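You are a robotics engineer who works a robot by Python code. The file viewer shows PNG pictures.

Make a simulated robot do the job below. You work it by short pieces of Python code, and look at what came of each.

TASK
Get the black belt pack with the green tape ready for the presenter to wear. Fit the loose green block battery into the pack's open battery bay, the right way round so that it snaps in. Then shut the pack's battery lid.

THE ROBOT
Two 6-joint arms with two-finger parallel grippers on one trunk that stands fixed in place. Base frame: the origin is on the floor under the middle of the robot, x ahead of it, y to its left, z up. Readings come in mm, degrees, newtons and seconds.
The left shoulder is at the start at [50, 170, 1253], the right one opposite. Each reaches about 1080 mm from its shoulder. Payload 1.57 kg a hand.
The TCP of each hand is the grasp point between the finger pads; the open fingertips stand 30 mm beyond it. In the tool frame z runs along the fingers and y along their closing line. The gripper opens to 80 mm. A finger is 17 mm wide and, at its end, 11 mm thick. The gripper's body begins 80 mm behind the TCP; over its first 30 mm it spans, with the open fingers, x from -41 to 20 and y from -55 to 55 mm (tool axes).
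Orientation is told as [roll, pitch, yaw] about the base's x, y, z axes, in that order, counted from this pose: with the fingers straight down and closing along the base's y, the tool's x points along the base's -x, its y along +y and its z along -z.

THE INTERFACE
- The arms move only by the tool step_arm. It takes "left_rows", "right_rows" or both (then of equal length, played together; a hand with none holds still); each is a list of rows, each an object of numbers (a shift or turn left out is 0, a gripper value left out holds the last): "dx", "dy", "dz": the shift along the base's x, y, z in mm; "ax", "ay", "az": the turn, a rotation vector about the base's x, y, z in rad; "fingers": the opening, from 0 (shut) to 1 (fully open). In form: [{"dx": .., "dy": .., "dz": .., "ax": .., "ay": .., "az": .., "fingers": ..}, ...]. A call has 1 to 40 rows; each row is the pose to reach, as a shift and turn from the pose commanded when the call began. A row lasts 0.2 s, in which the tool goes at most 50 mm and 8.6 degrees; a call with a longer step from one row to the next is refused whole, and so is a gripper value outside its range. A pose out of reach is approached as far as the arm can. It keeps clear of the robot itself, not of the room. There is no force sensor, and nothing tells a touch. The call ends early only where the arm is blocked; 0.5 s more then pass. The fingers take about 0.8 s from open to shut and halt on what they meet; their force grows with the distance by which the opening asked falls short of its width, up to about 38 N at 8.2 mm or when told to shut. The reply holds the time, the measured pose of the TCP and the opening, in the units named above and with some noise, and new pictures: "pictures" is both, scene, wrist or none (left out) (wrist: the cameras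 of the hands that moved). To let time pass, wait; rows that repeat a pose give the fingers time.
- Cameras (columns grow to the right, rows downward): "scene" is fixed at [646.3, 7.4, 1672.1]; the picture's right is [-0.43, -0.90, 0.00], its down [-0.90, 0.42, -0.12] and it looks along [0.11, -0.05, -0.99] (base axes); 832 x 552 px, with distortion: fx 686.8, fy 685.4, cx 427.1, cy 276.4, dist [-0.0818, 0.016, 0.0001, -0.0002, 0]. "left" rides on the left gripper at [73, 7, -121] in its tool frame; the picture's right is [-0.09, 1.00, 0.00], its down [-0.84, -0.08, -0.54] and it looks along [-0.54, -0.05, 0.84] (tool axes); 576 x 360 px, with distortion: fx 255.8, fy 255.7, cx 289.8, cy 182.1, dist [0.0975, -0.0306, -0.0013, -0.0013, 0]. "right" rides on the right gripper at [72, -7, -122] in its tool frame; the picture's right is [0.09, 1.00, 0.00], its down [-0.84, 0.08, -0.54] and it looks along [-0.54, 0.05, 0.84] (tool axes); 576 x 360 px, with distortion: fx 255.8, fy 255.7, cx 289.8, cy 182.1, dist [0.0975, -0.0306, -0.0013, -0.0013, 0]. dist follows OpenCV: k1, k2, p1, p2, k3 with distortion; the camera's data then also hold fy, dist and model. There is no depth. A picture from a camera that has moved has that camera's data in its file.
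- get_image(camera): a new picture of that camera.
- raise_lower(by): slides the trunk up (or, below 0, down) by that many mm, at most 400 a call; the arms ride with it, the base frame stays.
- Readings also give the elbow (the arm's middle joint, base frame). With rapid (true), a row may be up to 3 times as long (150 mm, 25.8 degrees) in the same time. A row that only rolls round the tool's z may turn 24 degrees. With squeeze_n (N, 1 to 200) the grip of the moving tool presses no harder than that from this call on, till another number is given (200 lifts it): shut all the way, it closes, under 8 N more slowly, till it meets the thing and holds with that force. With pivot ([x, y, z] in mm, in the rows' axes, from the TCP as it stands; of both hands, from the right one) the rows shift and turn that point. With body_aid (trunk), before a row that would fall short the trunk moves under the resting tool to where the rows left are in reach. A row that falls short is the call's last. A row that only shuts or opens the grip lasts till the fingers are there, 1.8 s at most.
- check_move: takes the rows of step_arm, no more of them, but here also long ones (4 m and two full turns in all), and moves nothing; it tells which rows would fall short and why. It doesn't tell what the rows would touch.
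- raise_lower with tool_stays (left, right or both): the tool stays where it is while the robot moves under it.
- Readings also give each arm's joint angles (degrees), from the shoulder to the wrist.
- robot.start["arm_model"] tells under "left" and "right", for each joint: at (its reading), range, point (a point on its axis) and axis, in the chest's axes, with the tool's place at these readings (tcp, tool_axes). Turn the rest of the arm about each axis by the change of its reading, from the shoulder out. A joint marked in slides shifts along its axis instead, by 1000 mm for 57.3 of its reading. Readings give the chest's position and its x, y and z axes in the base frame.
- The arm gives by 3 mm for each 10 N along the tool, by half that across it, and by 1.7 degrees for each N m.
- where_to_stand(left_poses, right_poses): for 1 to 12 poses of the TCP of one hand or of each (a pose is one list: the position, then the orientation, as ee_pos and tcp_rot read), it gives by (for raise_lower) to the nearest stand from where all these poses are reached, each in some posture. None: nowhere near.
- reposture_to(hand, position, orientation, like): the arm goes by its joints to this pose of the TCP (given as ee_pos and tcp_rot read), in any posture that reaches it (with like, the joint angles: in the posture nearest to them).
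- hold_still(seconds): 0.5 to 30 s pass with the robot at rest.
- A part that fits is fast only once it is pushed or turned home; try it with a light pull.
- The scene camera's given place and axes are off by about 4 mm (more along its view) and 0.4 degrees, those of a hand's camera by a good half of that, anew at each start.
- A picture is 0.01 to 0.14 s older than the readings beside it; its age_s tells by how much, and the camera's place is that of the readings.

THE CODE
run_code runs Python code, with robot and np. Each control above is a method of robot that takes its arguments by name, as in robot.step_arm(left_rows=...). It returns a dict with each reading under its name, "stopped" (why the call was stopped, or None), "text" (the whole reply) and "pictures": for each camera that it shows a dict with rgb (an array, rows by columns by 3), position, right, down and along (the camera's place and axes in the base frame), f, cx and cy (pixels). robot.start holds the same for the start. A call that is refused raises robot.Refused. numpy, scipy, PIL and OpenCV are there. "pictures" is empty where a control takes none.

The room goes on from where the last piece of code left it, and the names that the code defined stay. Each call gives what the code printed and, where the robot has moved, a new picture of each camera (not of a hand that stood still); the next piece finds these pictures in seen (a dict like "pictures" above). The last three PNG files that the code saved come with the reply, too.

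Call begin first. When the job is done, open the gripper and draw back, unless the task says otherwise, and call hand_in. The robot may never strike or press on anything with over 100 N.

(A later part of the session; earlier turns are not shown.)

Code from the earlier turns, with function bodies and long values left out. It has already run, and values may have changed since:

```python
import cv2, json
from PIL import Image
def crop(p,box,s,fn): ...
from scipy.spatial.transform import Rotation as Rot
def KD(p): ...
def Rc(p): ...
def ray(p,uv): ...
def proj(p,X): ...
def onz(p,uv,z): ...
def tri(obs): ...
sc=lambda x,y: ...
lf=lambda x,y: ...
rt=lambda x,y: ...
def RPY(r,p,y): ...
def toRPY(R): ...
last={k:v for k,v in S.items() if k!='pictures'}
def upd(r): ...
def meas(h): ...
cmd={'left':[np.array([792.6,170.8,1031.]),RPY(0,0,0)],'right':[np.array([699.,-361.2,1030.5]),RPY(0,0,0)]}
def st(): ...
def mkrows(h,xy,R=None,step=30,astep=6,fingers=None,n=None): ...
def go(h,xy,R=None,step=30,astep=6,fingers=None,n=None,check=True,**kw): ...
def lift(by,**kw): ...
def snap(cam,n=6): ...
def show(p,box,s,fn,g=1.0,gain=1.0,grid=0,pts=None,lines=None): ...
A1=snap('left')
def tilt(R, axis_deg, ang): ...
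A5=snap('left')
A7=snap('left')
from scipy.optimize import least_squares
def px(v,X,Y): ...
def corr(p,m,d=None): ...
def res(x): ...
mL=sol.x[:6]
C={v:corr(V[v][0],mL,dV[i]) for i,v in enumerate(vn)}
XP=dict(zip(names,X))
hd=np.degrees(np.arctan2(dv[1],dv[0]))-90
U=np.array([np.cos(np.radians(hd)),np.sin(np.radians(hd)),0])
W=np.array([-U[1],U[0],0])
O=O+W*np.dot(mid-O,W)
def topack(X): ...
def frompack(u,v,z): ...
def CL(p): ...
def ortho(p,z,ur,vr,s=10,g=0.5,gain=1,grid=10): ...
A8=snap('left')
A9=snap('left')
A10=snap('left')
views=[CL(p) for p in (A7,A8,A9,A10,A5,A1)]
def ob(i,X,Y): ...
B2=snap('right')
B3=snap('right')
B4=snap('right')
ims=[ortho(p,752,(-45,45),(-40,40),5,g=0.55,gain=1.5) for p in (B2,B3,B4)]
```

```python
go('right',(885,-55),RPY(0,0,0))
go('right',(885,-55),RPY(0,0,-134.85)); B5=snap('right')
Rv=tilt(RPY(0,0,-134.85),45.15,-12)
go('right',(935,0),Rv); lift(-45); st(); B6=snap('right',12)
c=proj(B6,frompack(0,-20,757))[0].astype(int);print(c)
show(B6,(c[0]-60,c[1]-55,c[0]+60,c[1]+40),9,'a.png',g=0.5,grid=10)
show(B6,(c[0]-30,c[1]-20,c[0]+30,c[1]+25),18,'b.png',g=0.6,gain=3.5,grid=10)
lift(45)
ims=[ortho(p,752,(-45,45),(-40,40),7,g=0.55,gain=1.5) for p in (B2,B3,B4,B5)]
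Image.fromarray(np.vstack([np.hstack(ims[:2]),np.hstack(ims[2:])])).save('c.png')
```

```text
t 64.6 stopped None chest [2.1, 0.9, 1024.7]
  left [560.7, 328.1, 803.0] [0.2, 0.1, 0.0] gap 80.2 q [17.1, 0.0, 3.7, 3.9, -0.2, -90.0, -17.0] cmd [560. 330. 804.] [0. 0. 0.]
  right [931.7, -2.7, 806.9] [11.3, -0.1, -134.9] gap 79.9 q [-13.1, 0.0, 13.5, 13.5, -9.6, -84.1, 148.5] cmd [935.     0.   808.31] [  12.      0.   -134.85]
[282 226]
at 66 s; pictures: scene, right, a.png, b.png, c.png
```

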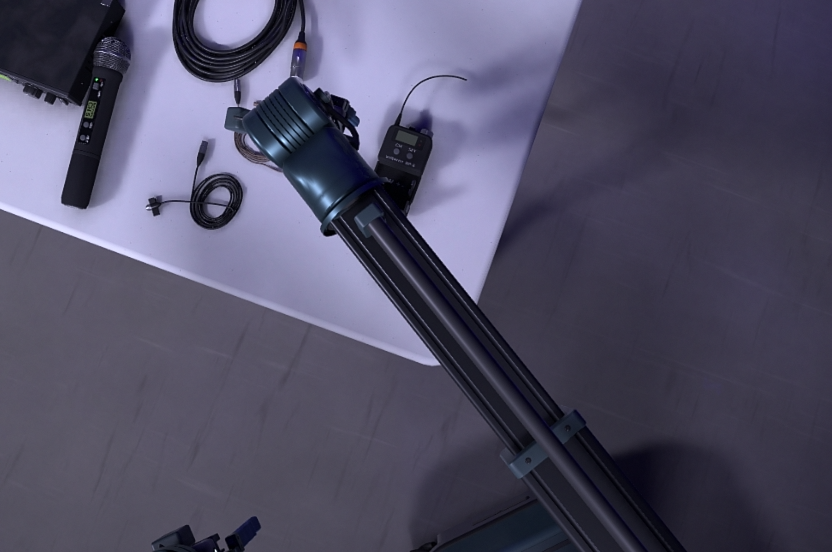

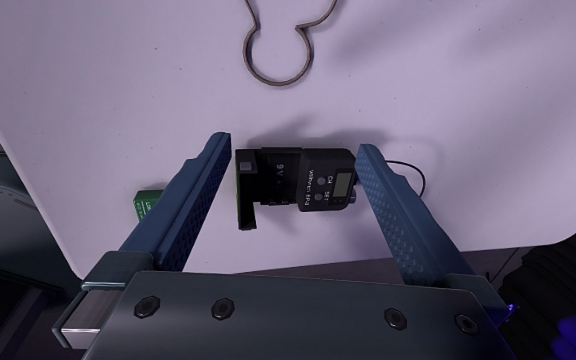

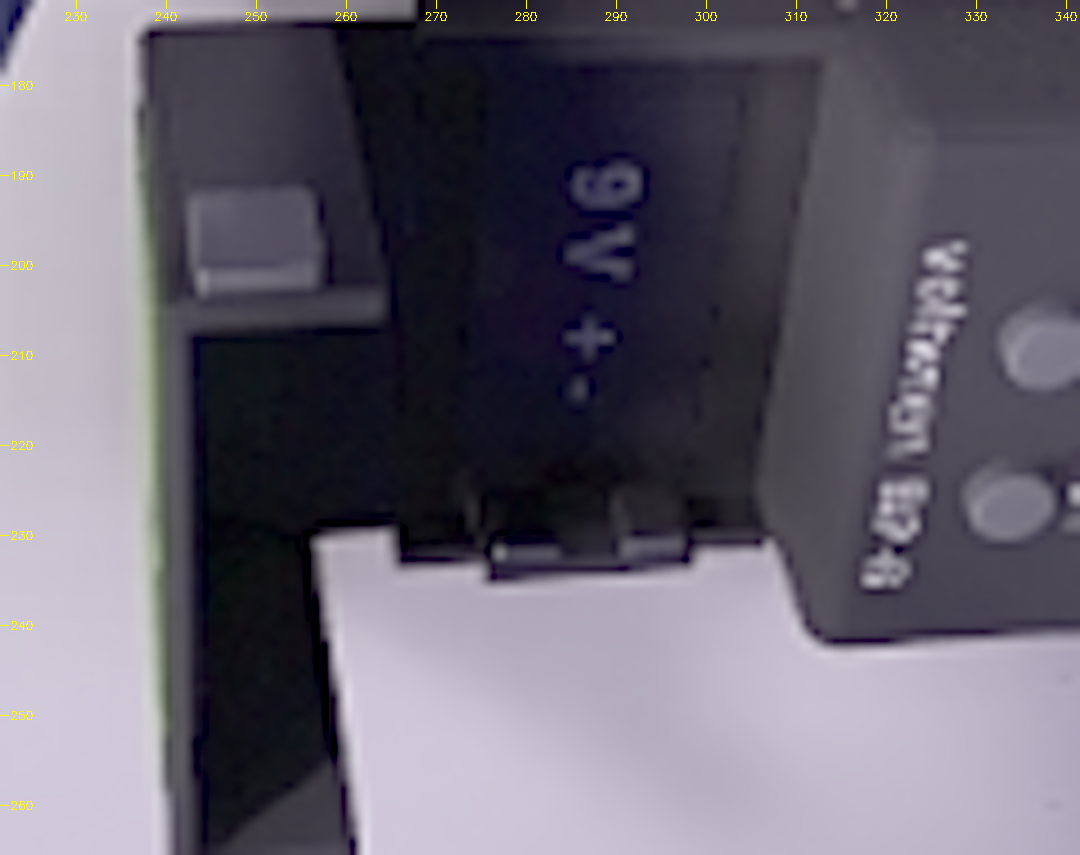

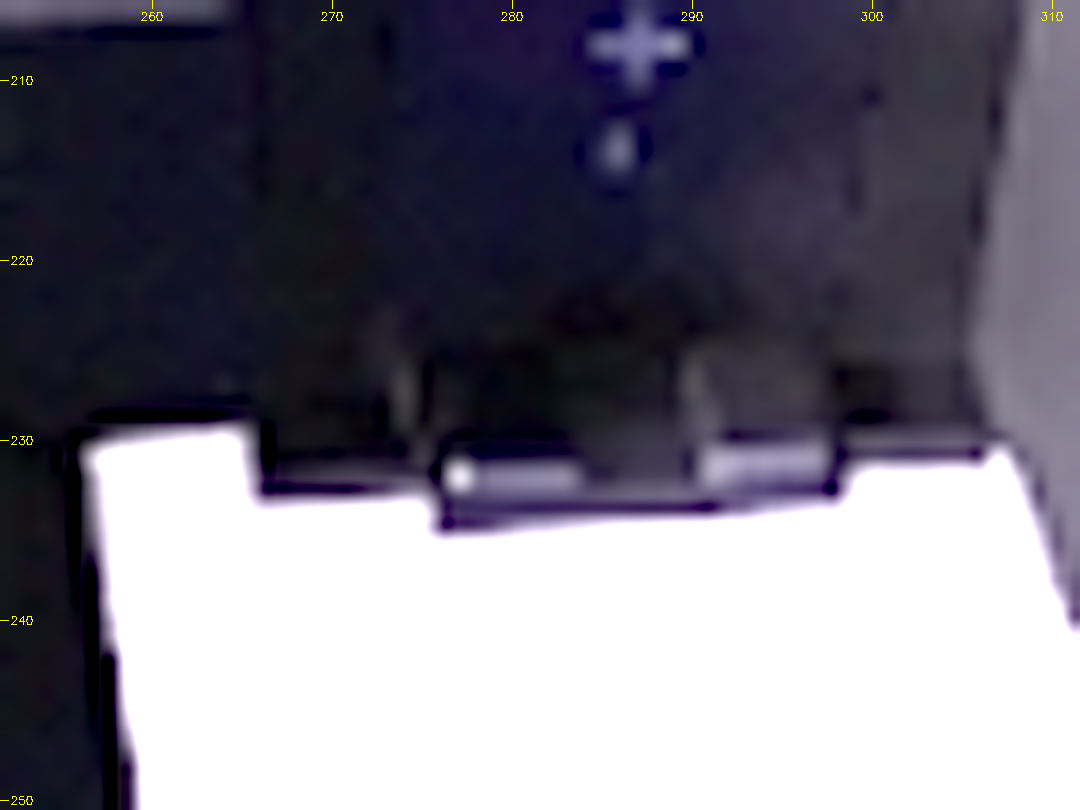

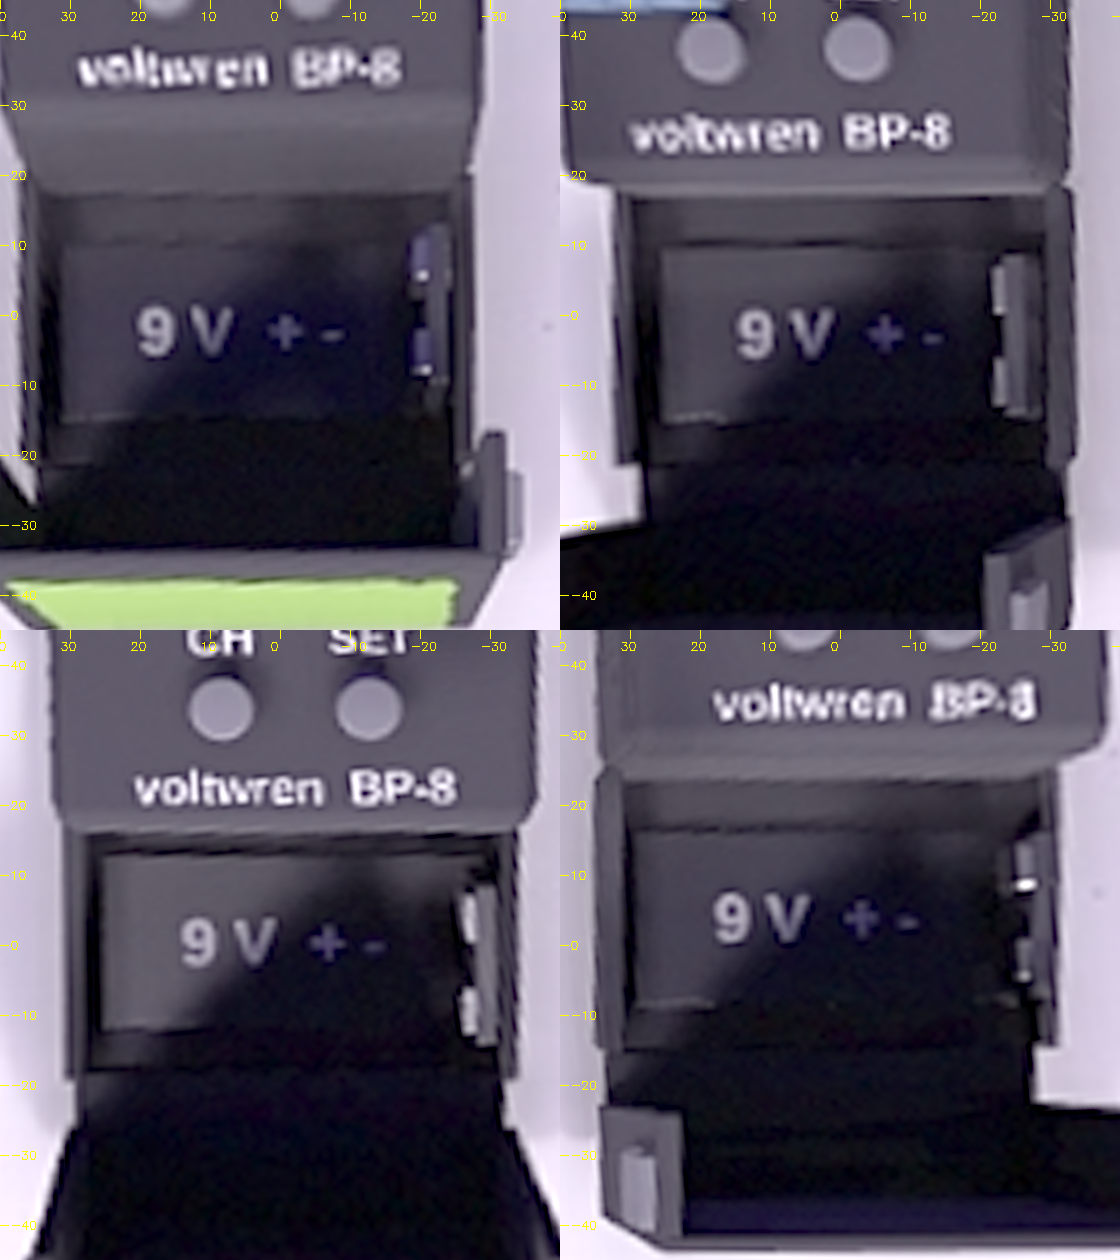

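```python
BV=[B2,B3,B4,B5,B6]
def ob2(i,X,Y):
    if i==4: return np.array([(X+.5)/9-.5+222,(Y+.5)/9-.5+171])
    X-=560*(i%2); Y-=630*(i//2)
    return proj(BV[i],frompack(45-(Y+.5)/7,40-(X+.5)/7,752))[0]
G=[(0,'nine',156,331),(0,'plus',286,331),(0,'minus',333,334),(0,'Rcheek',506,432),
(1,'nine',755,333),(1,'plus',886,333),(1,'minus',932,338),(1,'CH',712,49),(1,'SET',857,48),(1,'Lwall_rear',617,464),
(2,'nine',199,941),(2,'plus',327,943),(2,'minus',373,946),(2,'CH',220,707),(2,'SET',369,707),(2,'Lwall_rear',65,1080),(2,'Rwall_rear',515,1078),
(3,'nine',732,918),(3,'plus',861,918),(3,'minus',908,922),(3,'Rwall_rear',1056,1046),(3,'Lcheek',602,1106),
(4,'nine',605,185),(4,'plus',589,337),(4,'minus',579,388),(4,'Rwall_rear',398,562),(4,'Lcheek',385,290),(4,'CH',1045,352),(4,'SET',1010,506)]
GO=[(i,n,ob2(i,X,Y)) for i,n,X,Y in G]
def res2(x):
    m=x[:6];t=x[6:9];a=x[9];d=x[10:].reshape(-1,6)
    cams=[corr(p,m,d[i]) for i,p in enumerate(BV)]
    Rz=Rot.from_rotvec([0,0,a]).as_matrix()
    r=[m[:3]/2.5,m[3:]/np.radians(.25),t/3,[a/np.radians(.3)],(d[:,:3]/0.6).ravel(),(d[:,3:]/np.radians(.12)).ravel()]
    for i,n,uv in GO: r.append((proj(cams[i],O+Rz@(XP[n]-O)+t)[0]-uv)/.4)
    return np.concatenate(r)
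s2=least_squares(res2,np.zeros(10+30),loss='soft_l1',x_scale='jac')
mR=s2.x[:6]; print('mount',mR[:3],np.degrees(mR[3:]),'t',s2.x[6:9],'yaw',np.degrees(s2.x[9])); print(s2.x[10:].reshape(-1,6)[:,:3]); print(np.abs(res2(s2.x)[40:]).max()*.4)
def CR(p): return corr(p,mR)
B7=snap('right'); p,R=meas('right')
tips=[p+R@np.array([x,y,30]) for x in (8.5,-8.5) for y in (40,-40,51,-51)]
show(B7,(180,115,420,215),5,'a.png',g=0.6,pts=proj(CR(B7),tips),grid=10)
print(proj(CR(B7),tips))
```

```text
mount [-2.71  0.94  0.49] [ 0.11  0.16 -0.02] t [0.81 0.71 0.7 ] yaw 0.11129038245485348
[[ 0.3  -0.21 -0.08]
 [-0.05  0.36  0.05]
 [ 0.3  -0.95 -0.1 ]
 [-0.37  0.35 -0.16]
 [-0.21  0.07  0.28]]
10.52834428330344
[[360.01 143.99]
 [233.15 133.4 ]
 [377.28 145.28]
 [214.97 131.72]
 [353.86 167.28]
 [234.11 157.8 ]
 [370.15 168.5 ]
 [216.99 156.37]]
at 66 s; pictures: a.png
```

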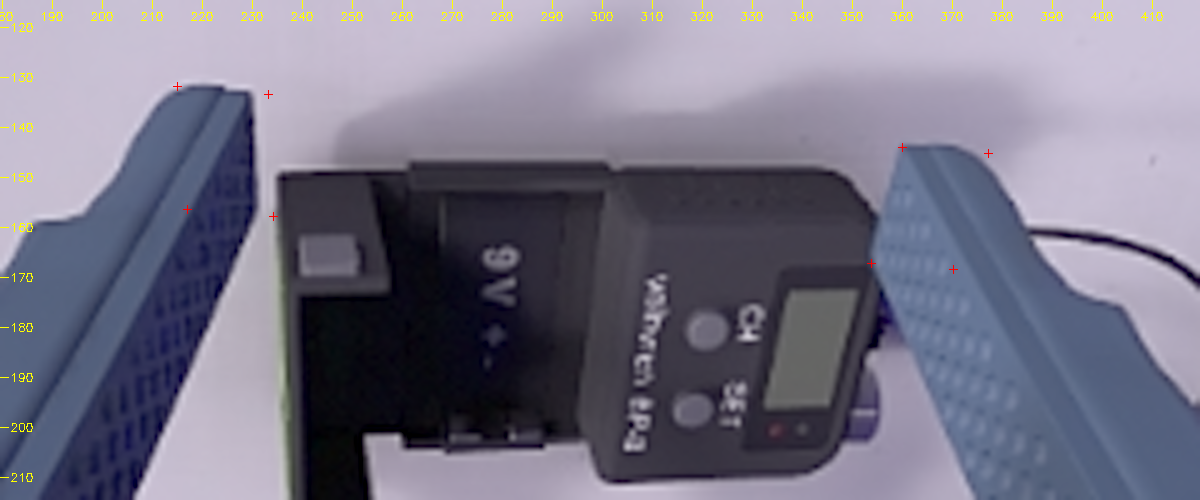

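```python
rr=res2(s2.x)[40:].reshape(-1,2)*.4
print([(g[0],g[1],e) for g,e in zip(GO,rr) if np.linalg.norm(e)>1])
GO=[g for g,e in zip(GO,rr) if np.linalg.norm(e)<2]
pB7,RB7=meas('right')
tipobs=[((8.5,1),(359.7,143.7)),((8.5,-1),(230.0,133.2)),((-8.5,1),(353.6,166.5)),((-8.5,-1),(231.3,157.0))]
def res3(x):
    r=[res2(x[:40]),[(x[40]-40.3)/.5]]
    c=corr(B7,x[:6])
    for (a,s),uv in tipobs: r.append((proj(c,pB7+RB7@np.array([a,s*x[40],30]))[0]-uv)/.5)
    return np.concatenate(r)
s3=least_squares(res3,np.r_[s2.x,40.3],loss='soft_l1',x_scale='jac')
mR=s3.x[:6]; print('mount',mR[:3],np.degrees(mR[3:]),'t',s3.x[6:9],'yaw',np.degrees(s3.x[9]),s3.x[40]); print(res3(s3.x)[-8:]*.5)
# move the pack frame into the right arm's terms
XPp={n:topack(XP[n]) for n in XP}
O_L,hd_L=O.copy(),hd
O=O+np.r_[s3.x[6:8],0]; hd=hd+np.degrees(s3.x[9]); dzR=s3.x[8]
U=np.array([np.cos(np.radians(hd)),np.sin(np.radians(hd)),0]);W=np.array([-U[1],U[0],0])
print(O,hd)
go('right',(885,-55),RPY(0,0,-44.85))
b=frompack(-121.2,-39,0)
go('right',b,RPY(0,0,45.15)); go('right',b,RPY(0,0,135.15)); lift(-48); st()
B8=snap('right')
Image.fromarray(ortho(CR(B8),756+dzR,(-145,-95),(-75,-5),12,g=0.7)).save('a.png')
```

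```text
[(3, 'Lcheek', array([-1.47, 10.53]))]
mount [-0.91  0.99 -0.5 ] [ 0.24  0.46 -0.03] t [0.81 0.66 1.66] yaw 0.02551290756376288 41.01794710566957
[ 0.07 -0.08  0.3  -0.29  0.11  0.3   0.2   0.17]
[892.84 -57.1    0.  ] -44.82970423771405
t 78.5 stopped None chest [2.0, 0.6, 1021.8]
  left [561.6, 327.6, 800.0] [0.1, 0.1, 0.0] gap 80.2 q [17.1, 0.0, 3.7, 3.9, -0.2, -90.0, -17.0] cmd [560. 330. 801.] [0. 0. 0.]
  right [773.7, -1.1, 799.5] [-0.6, -0.1, 135.1] gap 79.9 q [-12.9, 0.0, 9.7, 9.8, 0.4, -89.5, -122.2] cmd [779.39   0.69 800.5 ] [  0.     0.   135.15]
at 79 s; pictures: scene, right, left, a.png
```

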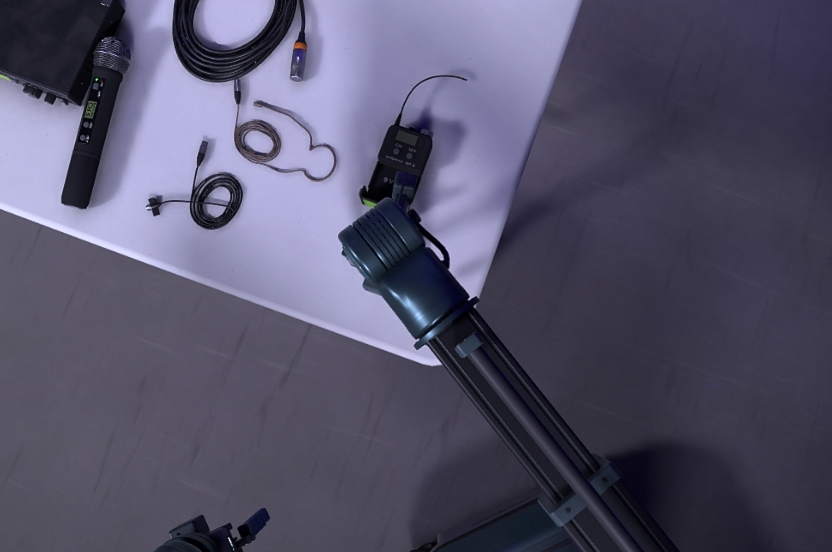

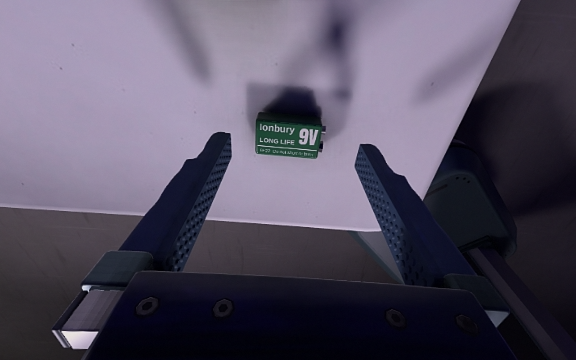

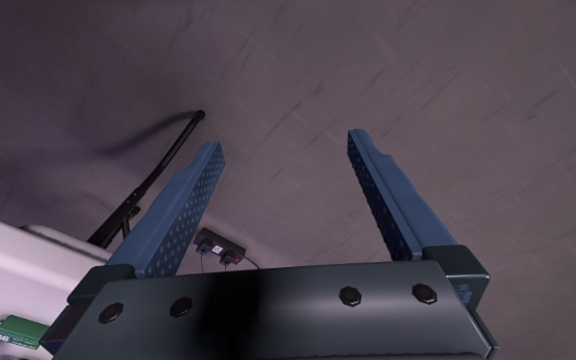

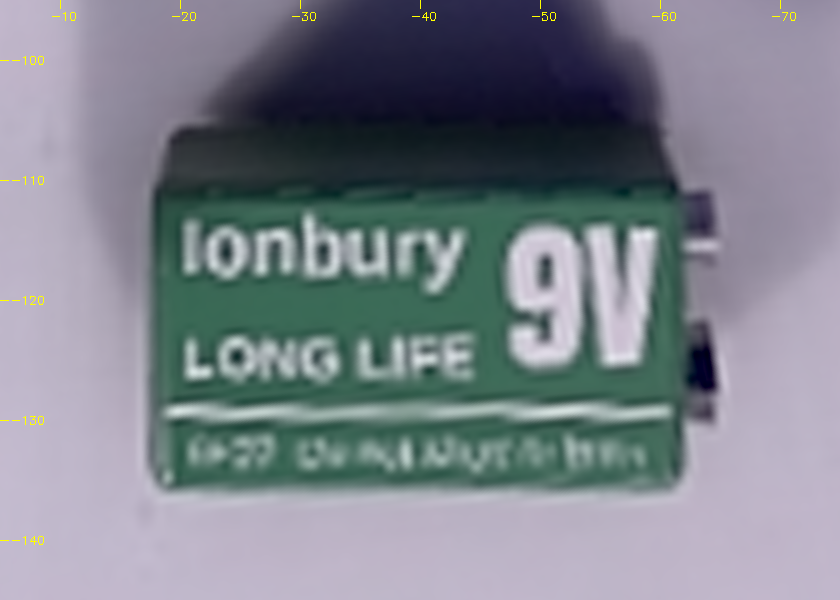

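```python
def avgpose(h='right',n=4):
    ps=[];rs=[]
    for i in range(n):
        upd(robot.hold_still(seconds=0.5)); ps.append(last[h+'_ee_pos']); rs.append(last[h+'_tcp_rot'])
    return np.array(ps),np.array(rs)
ps,rs=avgpose(n=5); print(ps,rs)
def sync(h='right',n=2):
    ps,rs=avgpose(h,n); cmd[h]=[ps.mean(0),Rot.from_matrix(np.array([RPY(*r) for r in rs])).mean().as_matrix()]
    return cmd[h]
sync()
Rg=RPY(0,0,hd+180)
b=frompack(-123,-41.3,0); print(b)
go('right',b,Rg,n=2); st()
ps,rs=avgpose(n=3); print(ps,rs)
B8=snap('right')
Image.fromarray(ortho(CR(B8),756+dzR,(-145,-95),(-75,-5),12,g=0.7)).save('a.png')
```

```text
[[773.8  -3.  801.1]
 [773.9  -3.  801.1]
 [773.9  -3.  801.1]
 [773.9  -3.  801.1]
 [773.9  -3.  801.1]] [[ -0.6  -0.1 135.1]
 [ -0.6  -0.1 135.1]
 [ -0.6  -0.1 135.1]
 [ -0.6  -0.1 135.1]
 [ -0.6  -0.1 135.1]]
[776.49   0.33   0.  ]
t 82.8 stopped None chest [2.5, 1.5, 1021.8]
  left [560.3, 328.0, 802.2] [0.2, 0.1, 0.0] gap 80.2 q [17.1, 0.0, 3.7, 3.9, -0.2, -90.0, -17.0] cmd [560. 330. 801.] [0. 0. 0.]
  right [776.9, 0.4, 801.6] [0.0, 0.0, 135.2] gap 79.9 q [-13.3, 0.0, 9.9, 9.9, 0.0, -89.9, -121.9] cmd [776.49   0.33 801.09] [  0.     0.   135.17]
[[776.9   0.4 801.6]
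 [776.9   0.4 801.6]
 [776.9   0.4 801.6]] [[  0.    0.  135.2]
 [  0.    0.  135.2]
 [  0.    0.  135.2]]
at 84 s; pictures: scene, right, a.png
```

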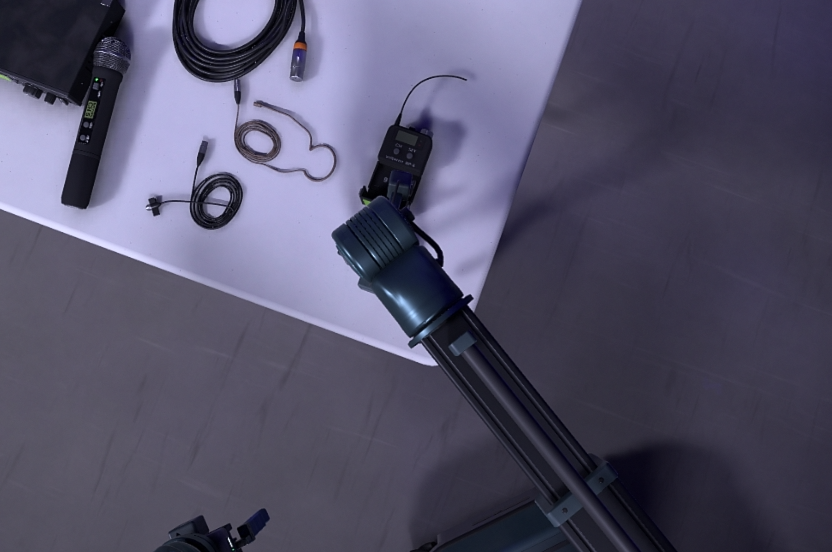

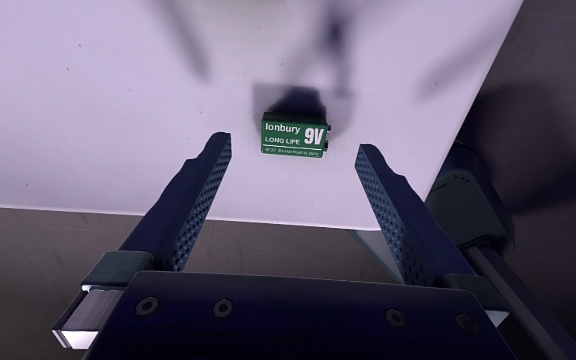

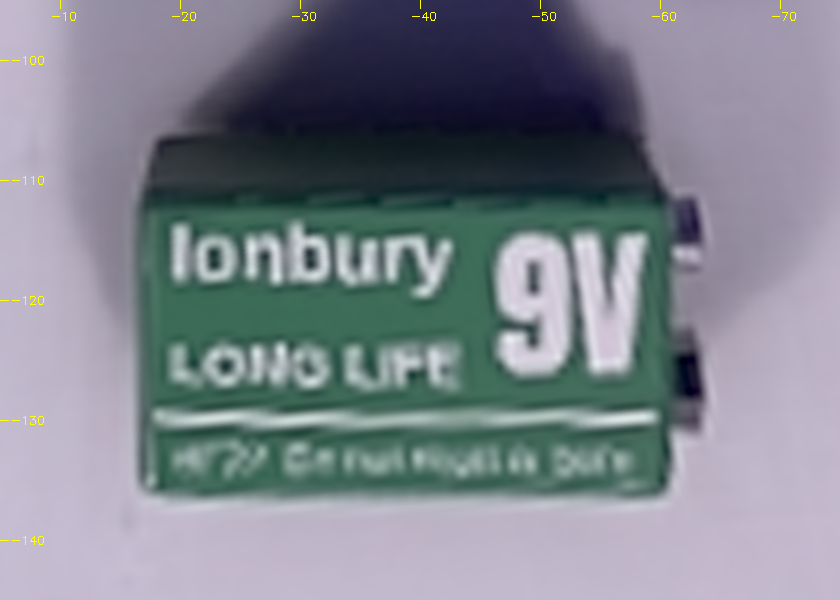

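```python
def toolcam(p,pose):
    P,R=pose; q=dict(p); q['position']=R.T@(p['position']-P)
    for k in ('right','down','along'): q[k]=R.T@p[k]
    return q
t1=toolcam(B8,meas('right')); t2=toolcam(B7,(pB7,RB7))
for t in (t1,t2): print(t['position'],t['right']*100,t['along']*100)
TC=CR(t2)
def tsnap(n=4):
    p=snap('right',n); q=dict(TC); q['rgb']=p['rgb']; return q,p
def tortho(q,z,xr=(-25,25),yr=(-45,45),s=12,g=0.7,gain=1,grid=5,cross=True):
    xs=np.arange(xr[1],xr[0],-1/s)-.5/s; ys=np.arange(yr[0],yr[1],1/s)+.5/s
    yy,xx=np.meshgrid(ys,xs); X=np.dstack([xx,yy,np.full_like(xx,z)])
    uv=proj(q,X.reshape(-1,3)).reshape(*xx.shape,2).astype(np.float32)
    a=cv2.remap(np.asarray(q['rgb'],np.float32)/255,uv[...,0],uv[...,1],cv2.INTER_CUBIC)
    a=(np.clip(a*gain,0,1)**g*255).astype(np.uint8).copy()
    if grid:
        for x in range(int(np.ceil(xr[0]/grid))*grid,int(xr[1])+1,grid):
            Y=int((xr[1]-x)*s); cv2.line(a,(0,Y),(8,Y),(255,255,0),1); cv2.putText(a,str(x),(10,Y+4),0,.4,(255,255,0),1)
        for y in range(int(np.ceil(yr[0]/grid))*grid,int(yr[1])+1,grid):
            Xp=int((y-yr[0])*s); cv2.line(a,(Xp,0),(Xp,8),(255,255,0),1); cv2.putText(a,str(y),(Xp-10,20),0,.4,(255,255,0),1)
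        if cross: cv2.drawMarker(a,(int(-yr[0]*s),int(xr[1]*s)),(255,0,0),cv2.MARKER_CROSS,25,1)
    return a
T0,_=tsnap()
def grip(h,f,**kw):
    return upd(robot.step_arm(**{h+'_rows':[{'fingers':f}]},**kw))
grip('right',0.78); lift(-11); upd(robot.hold_still(seconds=1)); st()
T1,_=tsnap()
Image.fromarray(np.vstack([tortho(T0,43.5),tortho(T1,32.5)])).save('a.png')
```

```text
[  71.31   -8.94 -121.6 ] [ 9.19 99.58 -0.17] [-53.82   5.1   84.13]
[  74.24   -7.49 -120.64] [ 9.   99.59  0.02] [-53.91   4.86  84.08]
t 87.2 stopped None chest [1.4, 1.0, 1011.1]
  left [561.3, 327.1, 790.1] [0.2, 0.1, 0.0] gap 80.2 q [17.0, 0.0, 3.7, 3.9, -0.2, -90.0, -16.9] cmd [560. 330. 790.] [0. 0. 0.]
  right [777.0, 0.6, 789.3] [0.1, 0.0, 135.2] gap 62.1 q [-13.2, 0.0, 9.9, 9.9, 0.0, -90.0, -121.9] cmd [776.49   0.33 790.09] [  0.     0.   135.17]
at 87 s; pictures: scene, right, left, a.png
```

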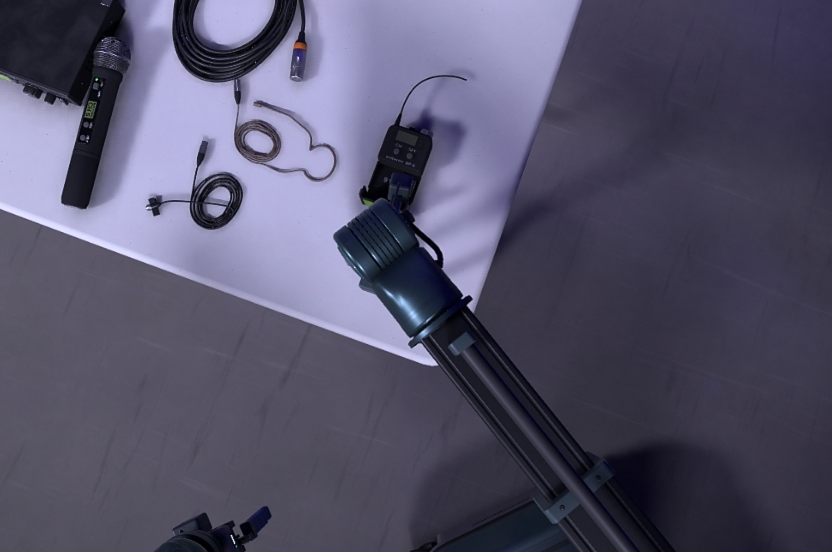

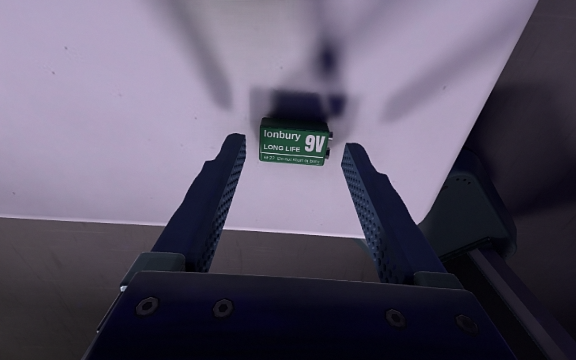

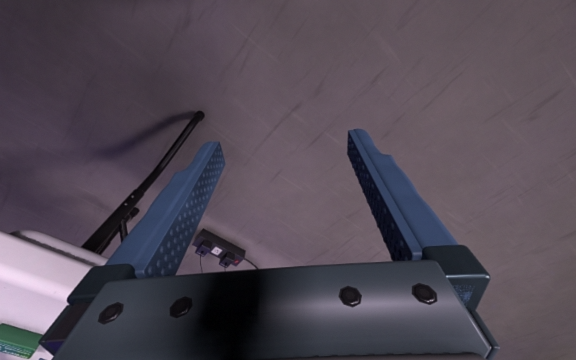

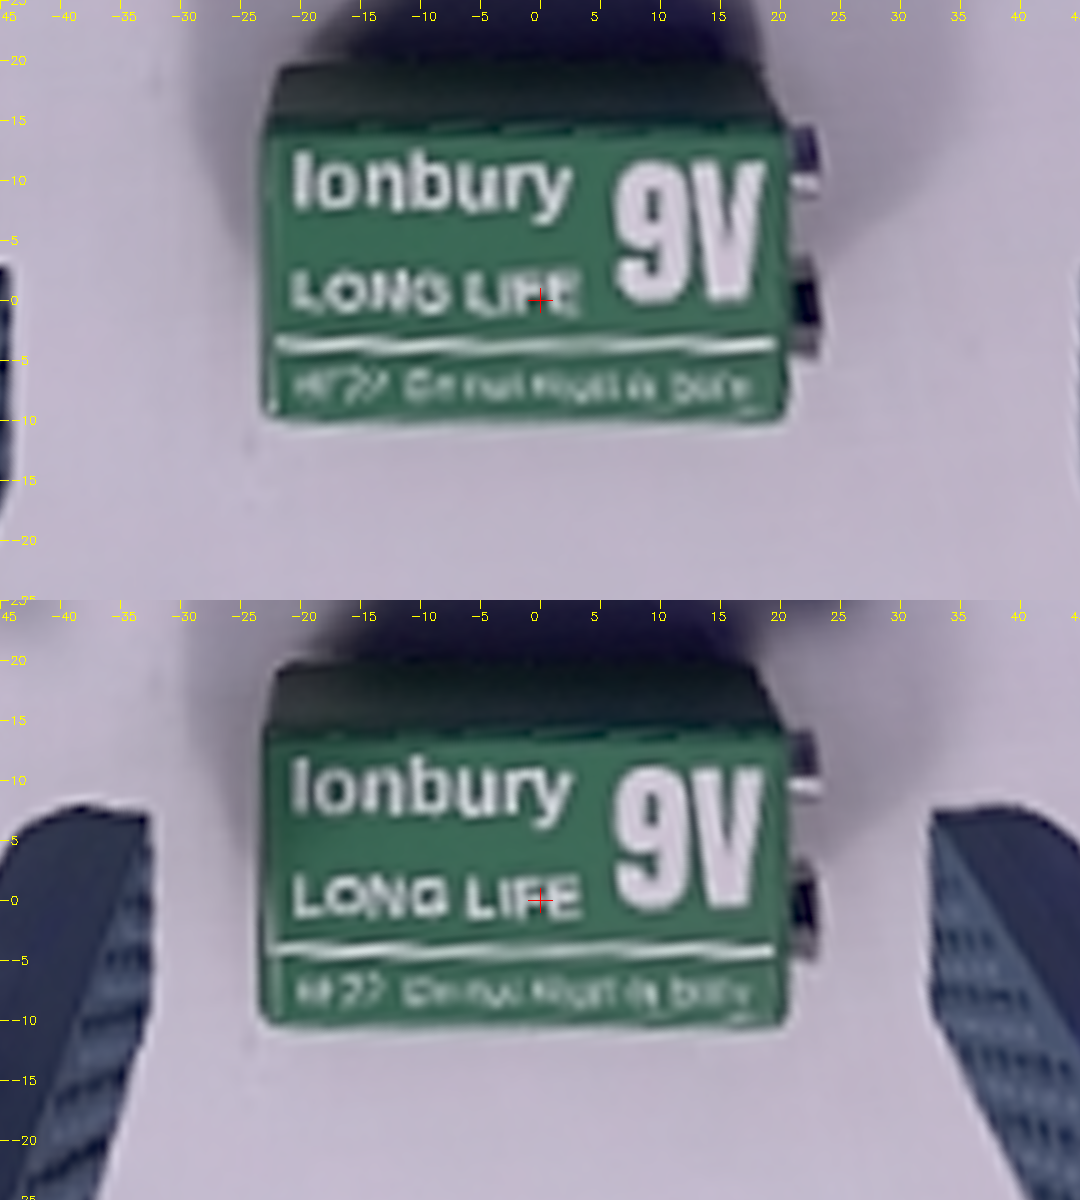

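```python
TN=dict(t2); TN['position']=np.array([72.3,-7.1,-121.8])
Rn=(Rc(t1)+Rc(t2))/2; a_,_,b_=np.linalg.svd(Rn); TN['right'],TN['down'],TN['along']=a_@b_
def res3(x):
    r=[res2(x[:40]),[(x[40]-40.5)/.5]]
    c=corr(TN,x[:6])
    for (a,s),uv in tipobs: r.append((proj(c,np.array([a,s*x[40],30]))[0]-uv)/.5)
    return np.concatenate(r)
O_R,hd_R=O.copy(),hd; O=O_L.copy()
def res2(x):
    m=x[:6];t=x[6:9];a=x[9];d=x[10:].reshape(-1,6)
    cams=[corr(p,m,d[i]) for i,p in enumerate(BV)]
    Rz=Rot.from_rotvec([0,0,a]).as_matrix()
    r=[m[:3]/2.5,m[3:]/np.radians(.25),t/3,[a/np.radians(.3)],(d[:,:3]/0.8).ravel(),(d[:,3:]/np.radians(.08)).ravel()]
    for i,n,uv in GO: r.append((proj(cams[i],O_L+Rz@(XP[n]-O_L)+t)[0]-uv)/.4)
    return np.concatenate(r)
s3=least_squares(res3,s3.x,loss='soft_l1',x_scale='jac')
mR=s3.x[:6]; print('mount',mR[:3],np.degrees(mR[3:]),'t',s3.x[6:9],'yaw',np.degrees(s3.x[9]),s3.x[40]); print(res3(s3.x)[-8:]*.5)
O=O_L+np.r_[s3.x[6:8],0]; dzR=s3.x[8]; TCo=TC; TC=corr(TN,mR); print(TCo['position'],TC['position'])
def nudge(du=0,dv=0,h='right',n=2,**kw):
    return go(h,cmd[h][0]+du*U+dv*W,n=n,check=False,**kw)
nudge(du=2.0); lift(-10); upd(robot.hold_still(seconds=1)); st()
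T2,_=tsnap()
T1b=dict(TC);T1b['rgb']=T1['rgb']
Image.fromarray(np.vstack([tortho(T1b,32.5),tortho(T2,22.5)])).save('a.png')
```

```text
mount [-1.4  -1.59  1.94] [ 0.3   0.41 -0.03] t [ 0.83  0.65 -1.67] yaw 0.043263242605998474 40.45341819313723
[ 0.11 -0.4   0.11 -0.71  0.02  0.32  0.01  0.14]
[  73.6    -8.34 -121.59] [  72.46   -8.52 -119.31]
t 89.8 stopped None chest [2.3, 0.7, 1000.7]
  left [560.9, 327.6, 779.1] [0.2, 0.1, 0.0] gap 80.2 q [17.1, 0.0, 3.7, 3.9, -0.2, -90.0, -17.0] cmd [560. 330. 780.] [0. 0. 0.]
  right [778.3, -0.4, 779.6] [0.1, 0.0, 135.2] gap 62.1 q [-13.1, 0.0, 9.9, 10.0, 0.0, -90.0, -122.1] cmd [777.91  -1.08 780.09] [  0.     0.   135.17]
at 90 s; pictures: scene, right, left, a.png
```

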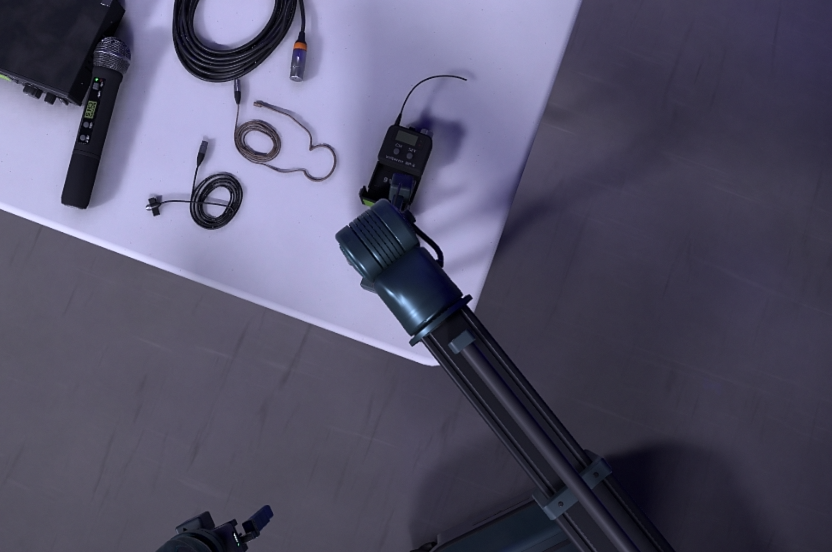

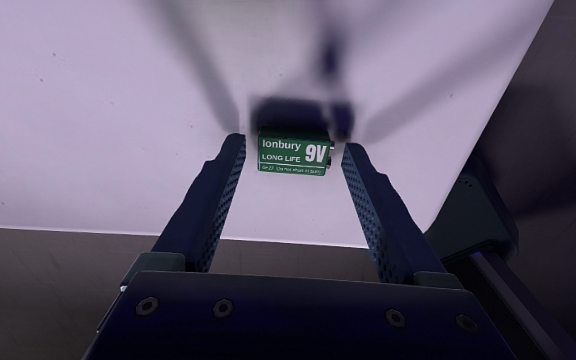

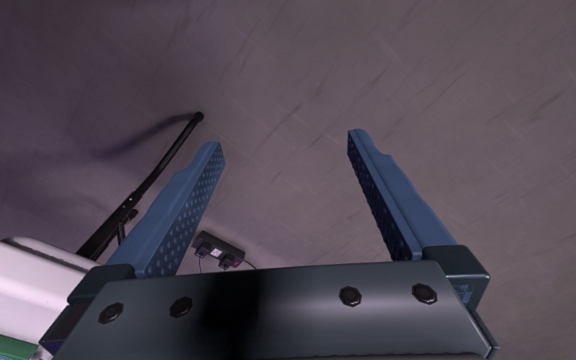

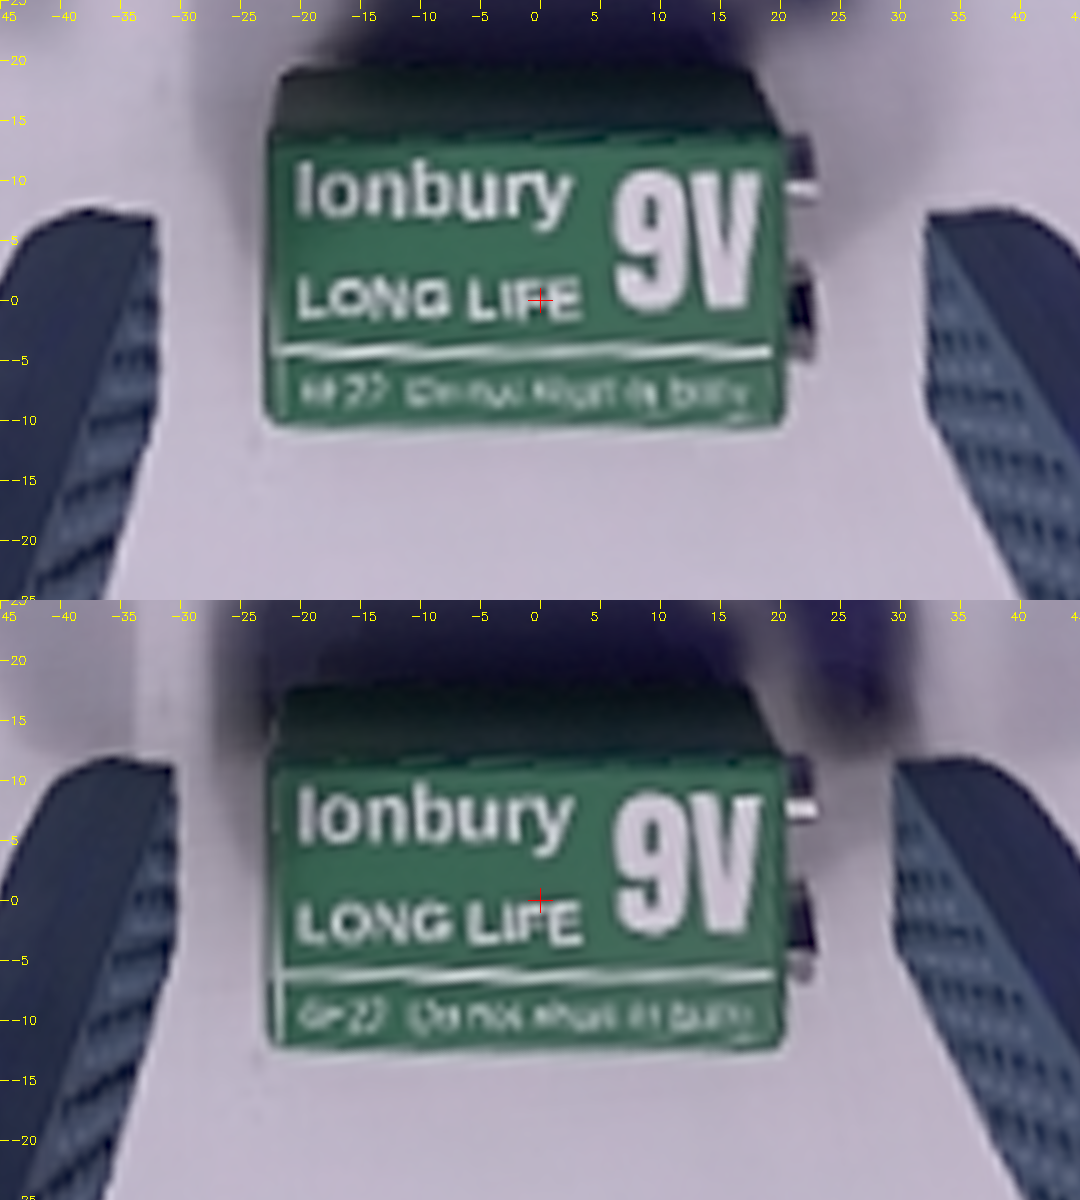

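```python
lift(16); grip('right',0.0); upd(robot.hold_still(seconds=1)); st()
T3,_=tsnap()
def gray(q): return np.asarray(q['rgb'],np.float32).mean(2)
def shift(qa,qb,box):
    x0,y0,x1,y1=box; a=gray(qa)[y0:y1,x0:x1]; b=gray(qb)
    M=np.array([[1,0,x0],[0,1,y0]],np.float32)
    rr=cv2.matchTemplate(b[max(0,y0-25):y1+25,max(0,x0-25):x1+25],a,cv2.TM_CCOEFF_NORMED); _,_,_,l=cv2.minMaxLoc(rr)
    M[0,2]=l[0]+max(0,x0-25); M[1,2]=l[1]+max(0,y0-25)
    cc,M=cv2.findTransformECC(a,b,M,cv2.MOTION_TRANSLATION,(3,100,1e-6),None,3)
    return np.array([M[0,2]-x0,M[1,2]-y0,cc])
show(T3,(240,100,350,190),10,'a.png',g=0.6,grid=10,pts=proj(TC,[[8.5,0,30],[8.5,11,30],[8.5,-11,30]]))
```

```text
t 92.9 stopped None chest [1.9, 1.3, 1017.5]
  left [559.9, 327.7, 795.3] [0.2, 0.1, 0.0] gap 80.2 q [17.1, 0.0, 3.7, 3.9, -0.2, -90.0, -17.0] cmd [560. 330. 796.] [0. 0. 0.]
  right [779.3, 1.3, 795.8] [0.1, 0.4, 135.2] gap 0.0 q [-13.2, 0.0, 9.9, 9.9, -0.4, -89.7, -121.9] cmd [777.91  -1.08 796.09] [  0.     0.   135.17]
at 93 s; pictures: scene, right, left, a.png
```

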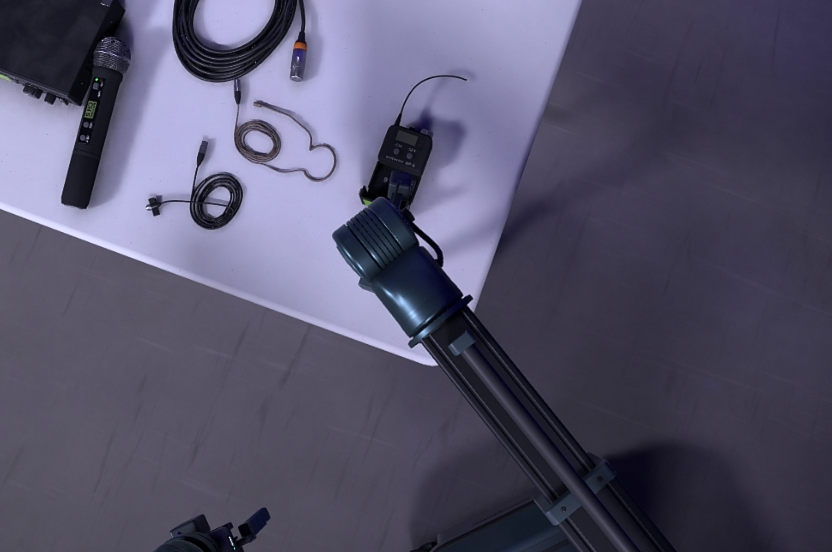

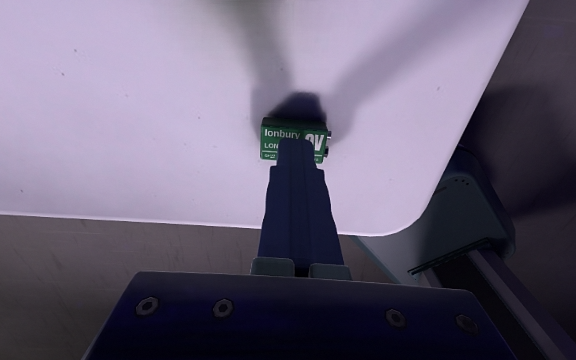

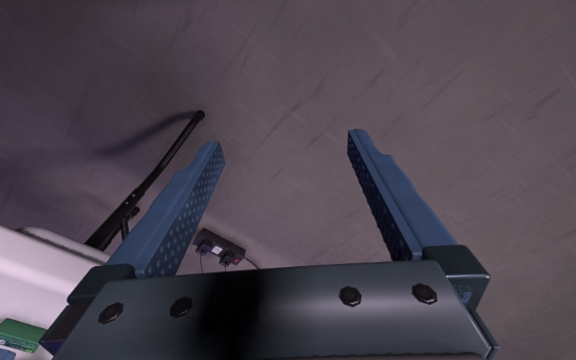

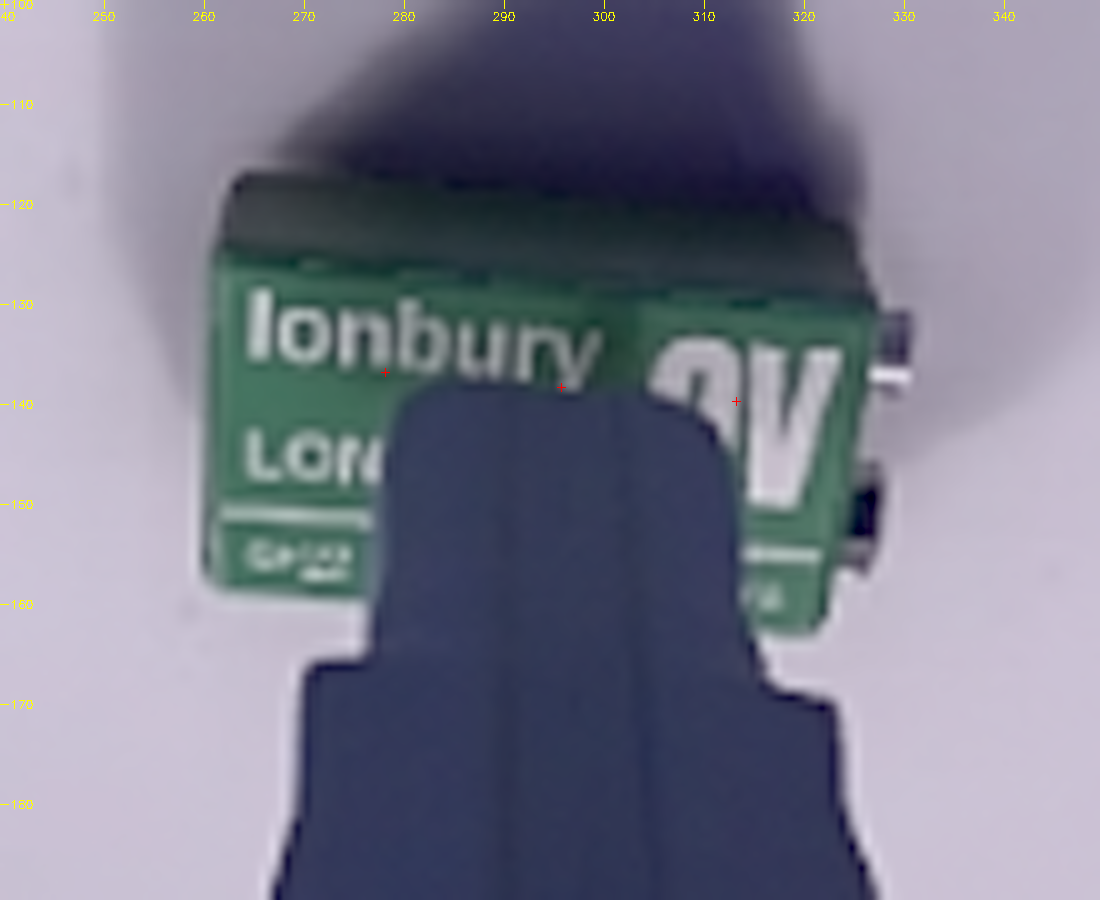

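```python
lift(-5); upd(robot.hold_still(seconds=0.5))
qa,_=tsnap(2); z0=cmd['right'][0][2]; prev=None
log=[]
for i in range(9):
    lift(-1); upd(robot.hold_still(seconds=0.5)); qb,_=tsnap(2)
    s=shift(qa,qb,(258,112,330,132))
    print(round(cmd['right'][0][2],1),s,last['right_ee_pos'],last['right_tcp_rot'],last['chest position'][2])
    log.append(s[1])
    if len(log)>=3 and log[-1]-log[-3]<0.5: break
```

```text
790.1 [-0.41  1.21  1.  ] [778.4, -1.1, 789.9] [0.1, 0.4, 135.2] 1012.6
789.1 [0.28 1.49 1.  ] [779.6, -0.3, 788.5] [0.1, 0.4, 135.2] 1009.8
788.1 [0.29 2.04 1.  ] [778.9, 0.1, 788.6] [0.1, 0.4, 135.2] 1009.7
787.1 [-0.33  1.79  0.99] [778.6, -0.3, 787.0] [0.1, 0.4, 135.2] 1007.5
at 99 s; pictures: scene, right, left
```

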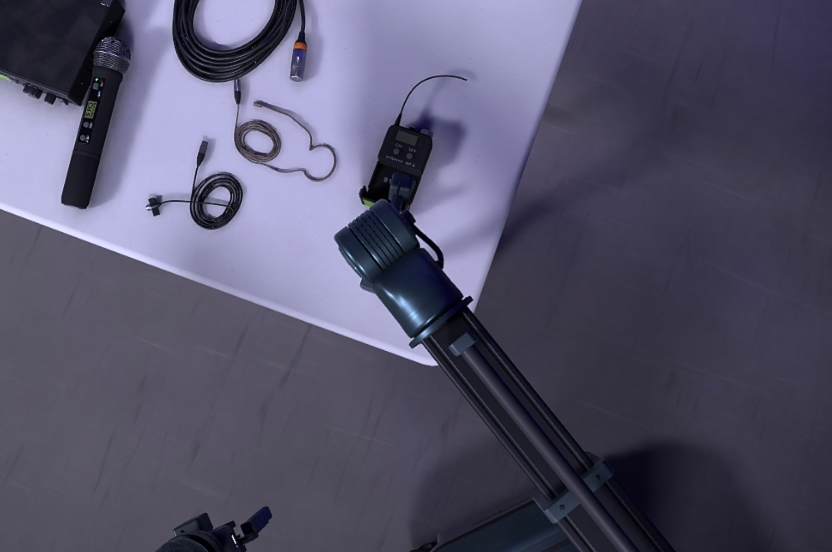

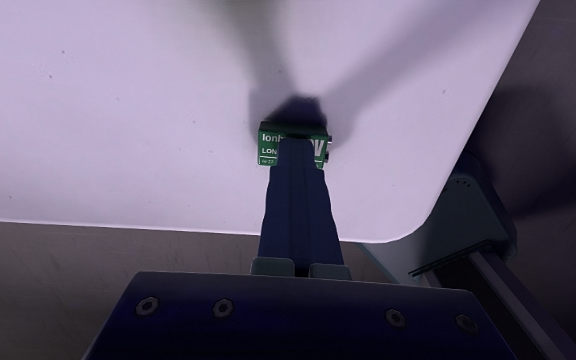

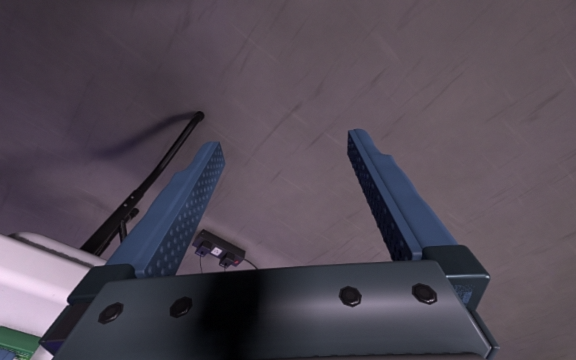

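```python
qa,_=tsnap(2)
for i in range(5):
    lift(-1); upd(robot.hold_still(seconds=1.0)); qb,_=tsnap(2)
    s=shift(qa,qb,(250,135,275,172)); s2_=shift(qa,qb,(370,200,450,255))
    print(round(cmd['right'][0][2],1),s,s2_,last['right_ee_pos'],last['right_tcp_rot'],last['chest position'][2],last['left_ee_pos'][2])
T4=qb
show(T4,(240,100,350,190),10,'a.png',g=0.6,grid=10)
lift(8)
```

```text
786.1 [0.21 0.51 0.99] [0.74 0.18 1.  ] [779.0, -0.4, 786.6] [0.0, 0.2, 135.2] 1007.5 786.7
785.1 [0.21 0.51 0.99] [0.89 0.36 1.  ] [779.0, -0.4, 786.5] [-0.1, 0.2, 135.2] 1007.4 786.1
784.1 [0.21 0.52 0.99] [1.15 0.64 1.  ] [778.9, -0.4, 786.5] [-0.2, 0.2, 135.2] 1005.3 785.6
STOPPED clock: 104.3
left_ee_pos: [558.0, 327.6, 784.9]
left_tcp_rot: [0.1, -0.1, 0.1]
left_finger_gap: 80.2
left_joint angles: [17.1, 0.0, 3.7, 3.9, -0.2, -90.1, -17.0]
left_elbow: [464.7, 297.3, 1004.6]
right_ee_pos: [777.8, -0.9, 786.3]
right_tcp_rot: [0.0, 0.2, 135.2]
right_finger_gap: 0.0
right_joint angles: [-13.0, 0.0, 10.0, 10.0, -0.1, -90.1, -122.1]
right_elbow: [682.1, -25.3, 1002.7]
trunk travel left (down, up): [-511.0, 459.0]
chest position: [-3.3, -0.2, 1004.4]
chest axes: [[1.0, 0.0, 0.003], [0.0, 1.0, -0.0006], [-0.003, 0.0006, 1.0]]
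stopped: the arm was blocked; the commanded pose is now the measured one
783.1 [7.57 1.74 0.78] [-0.45 -0.15  1.  ] [777.9, -0.9, 786.2] [0.0, 0.1, 135.2] 1004.3 784.8
782.1 [7.57 1.79 0.78] [-0.53 -0.43  1.  ] [777.9, -1.0, 786.2] [0.1, -0.1, 135.1] 1003.2 784.9
at 108 s; pictures: scene, right, a.png
```

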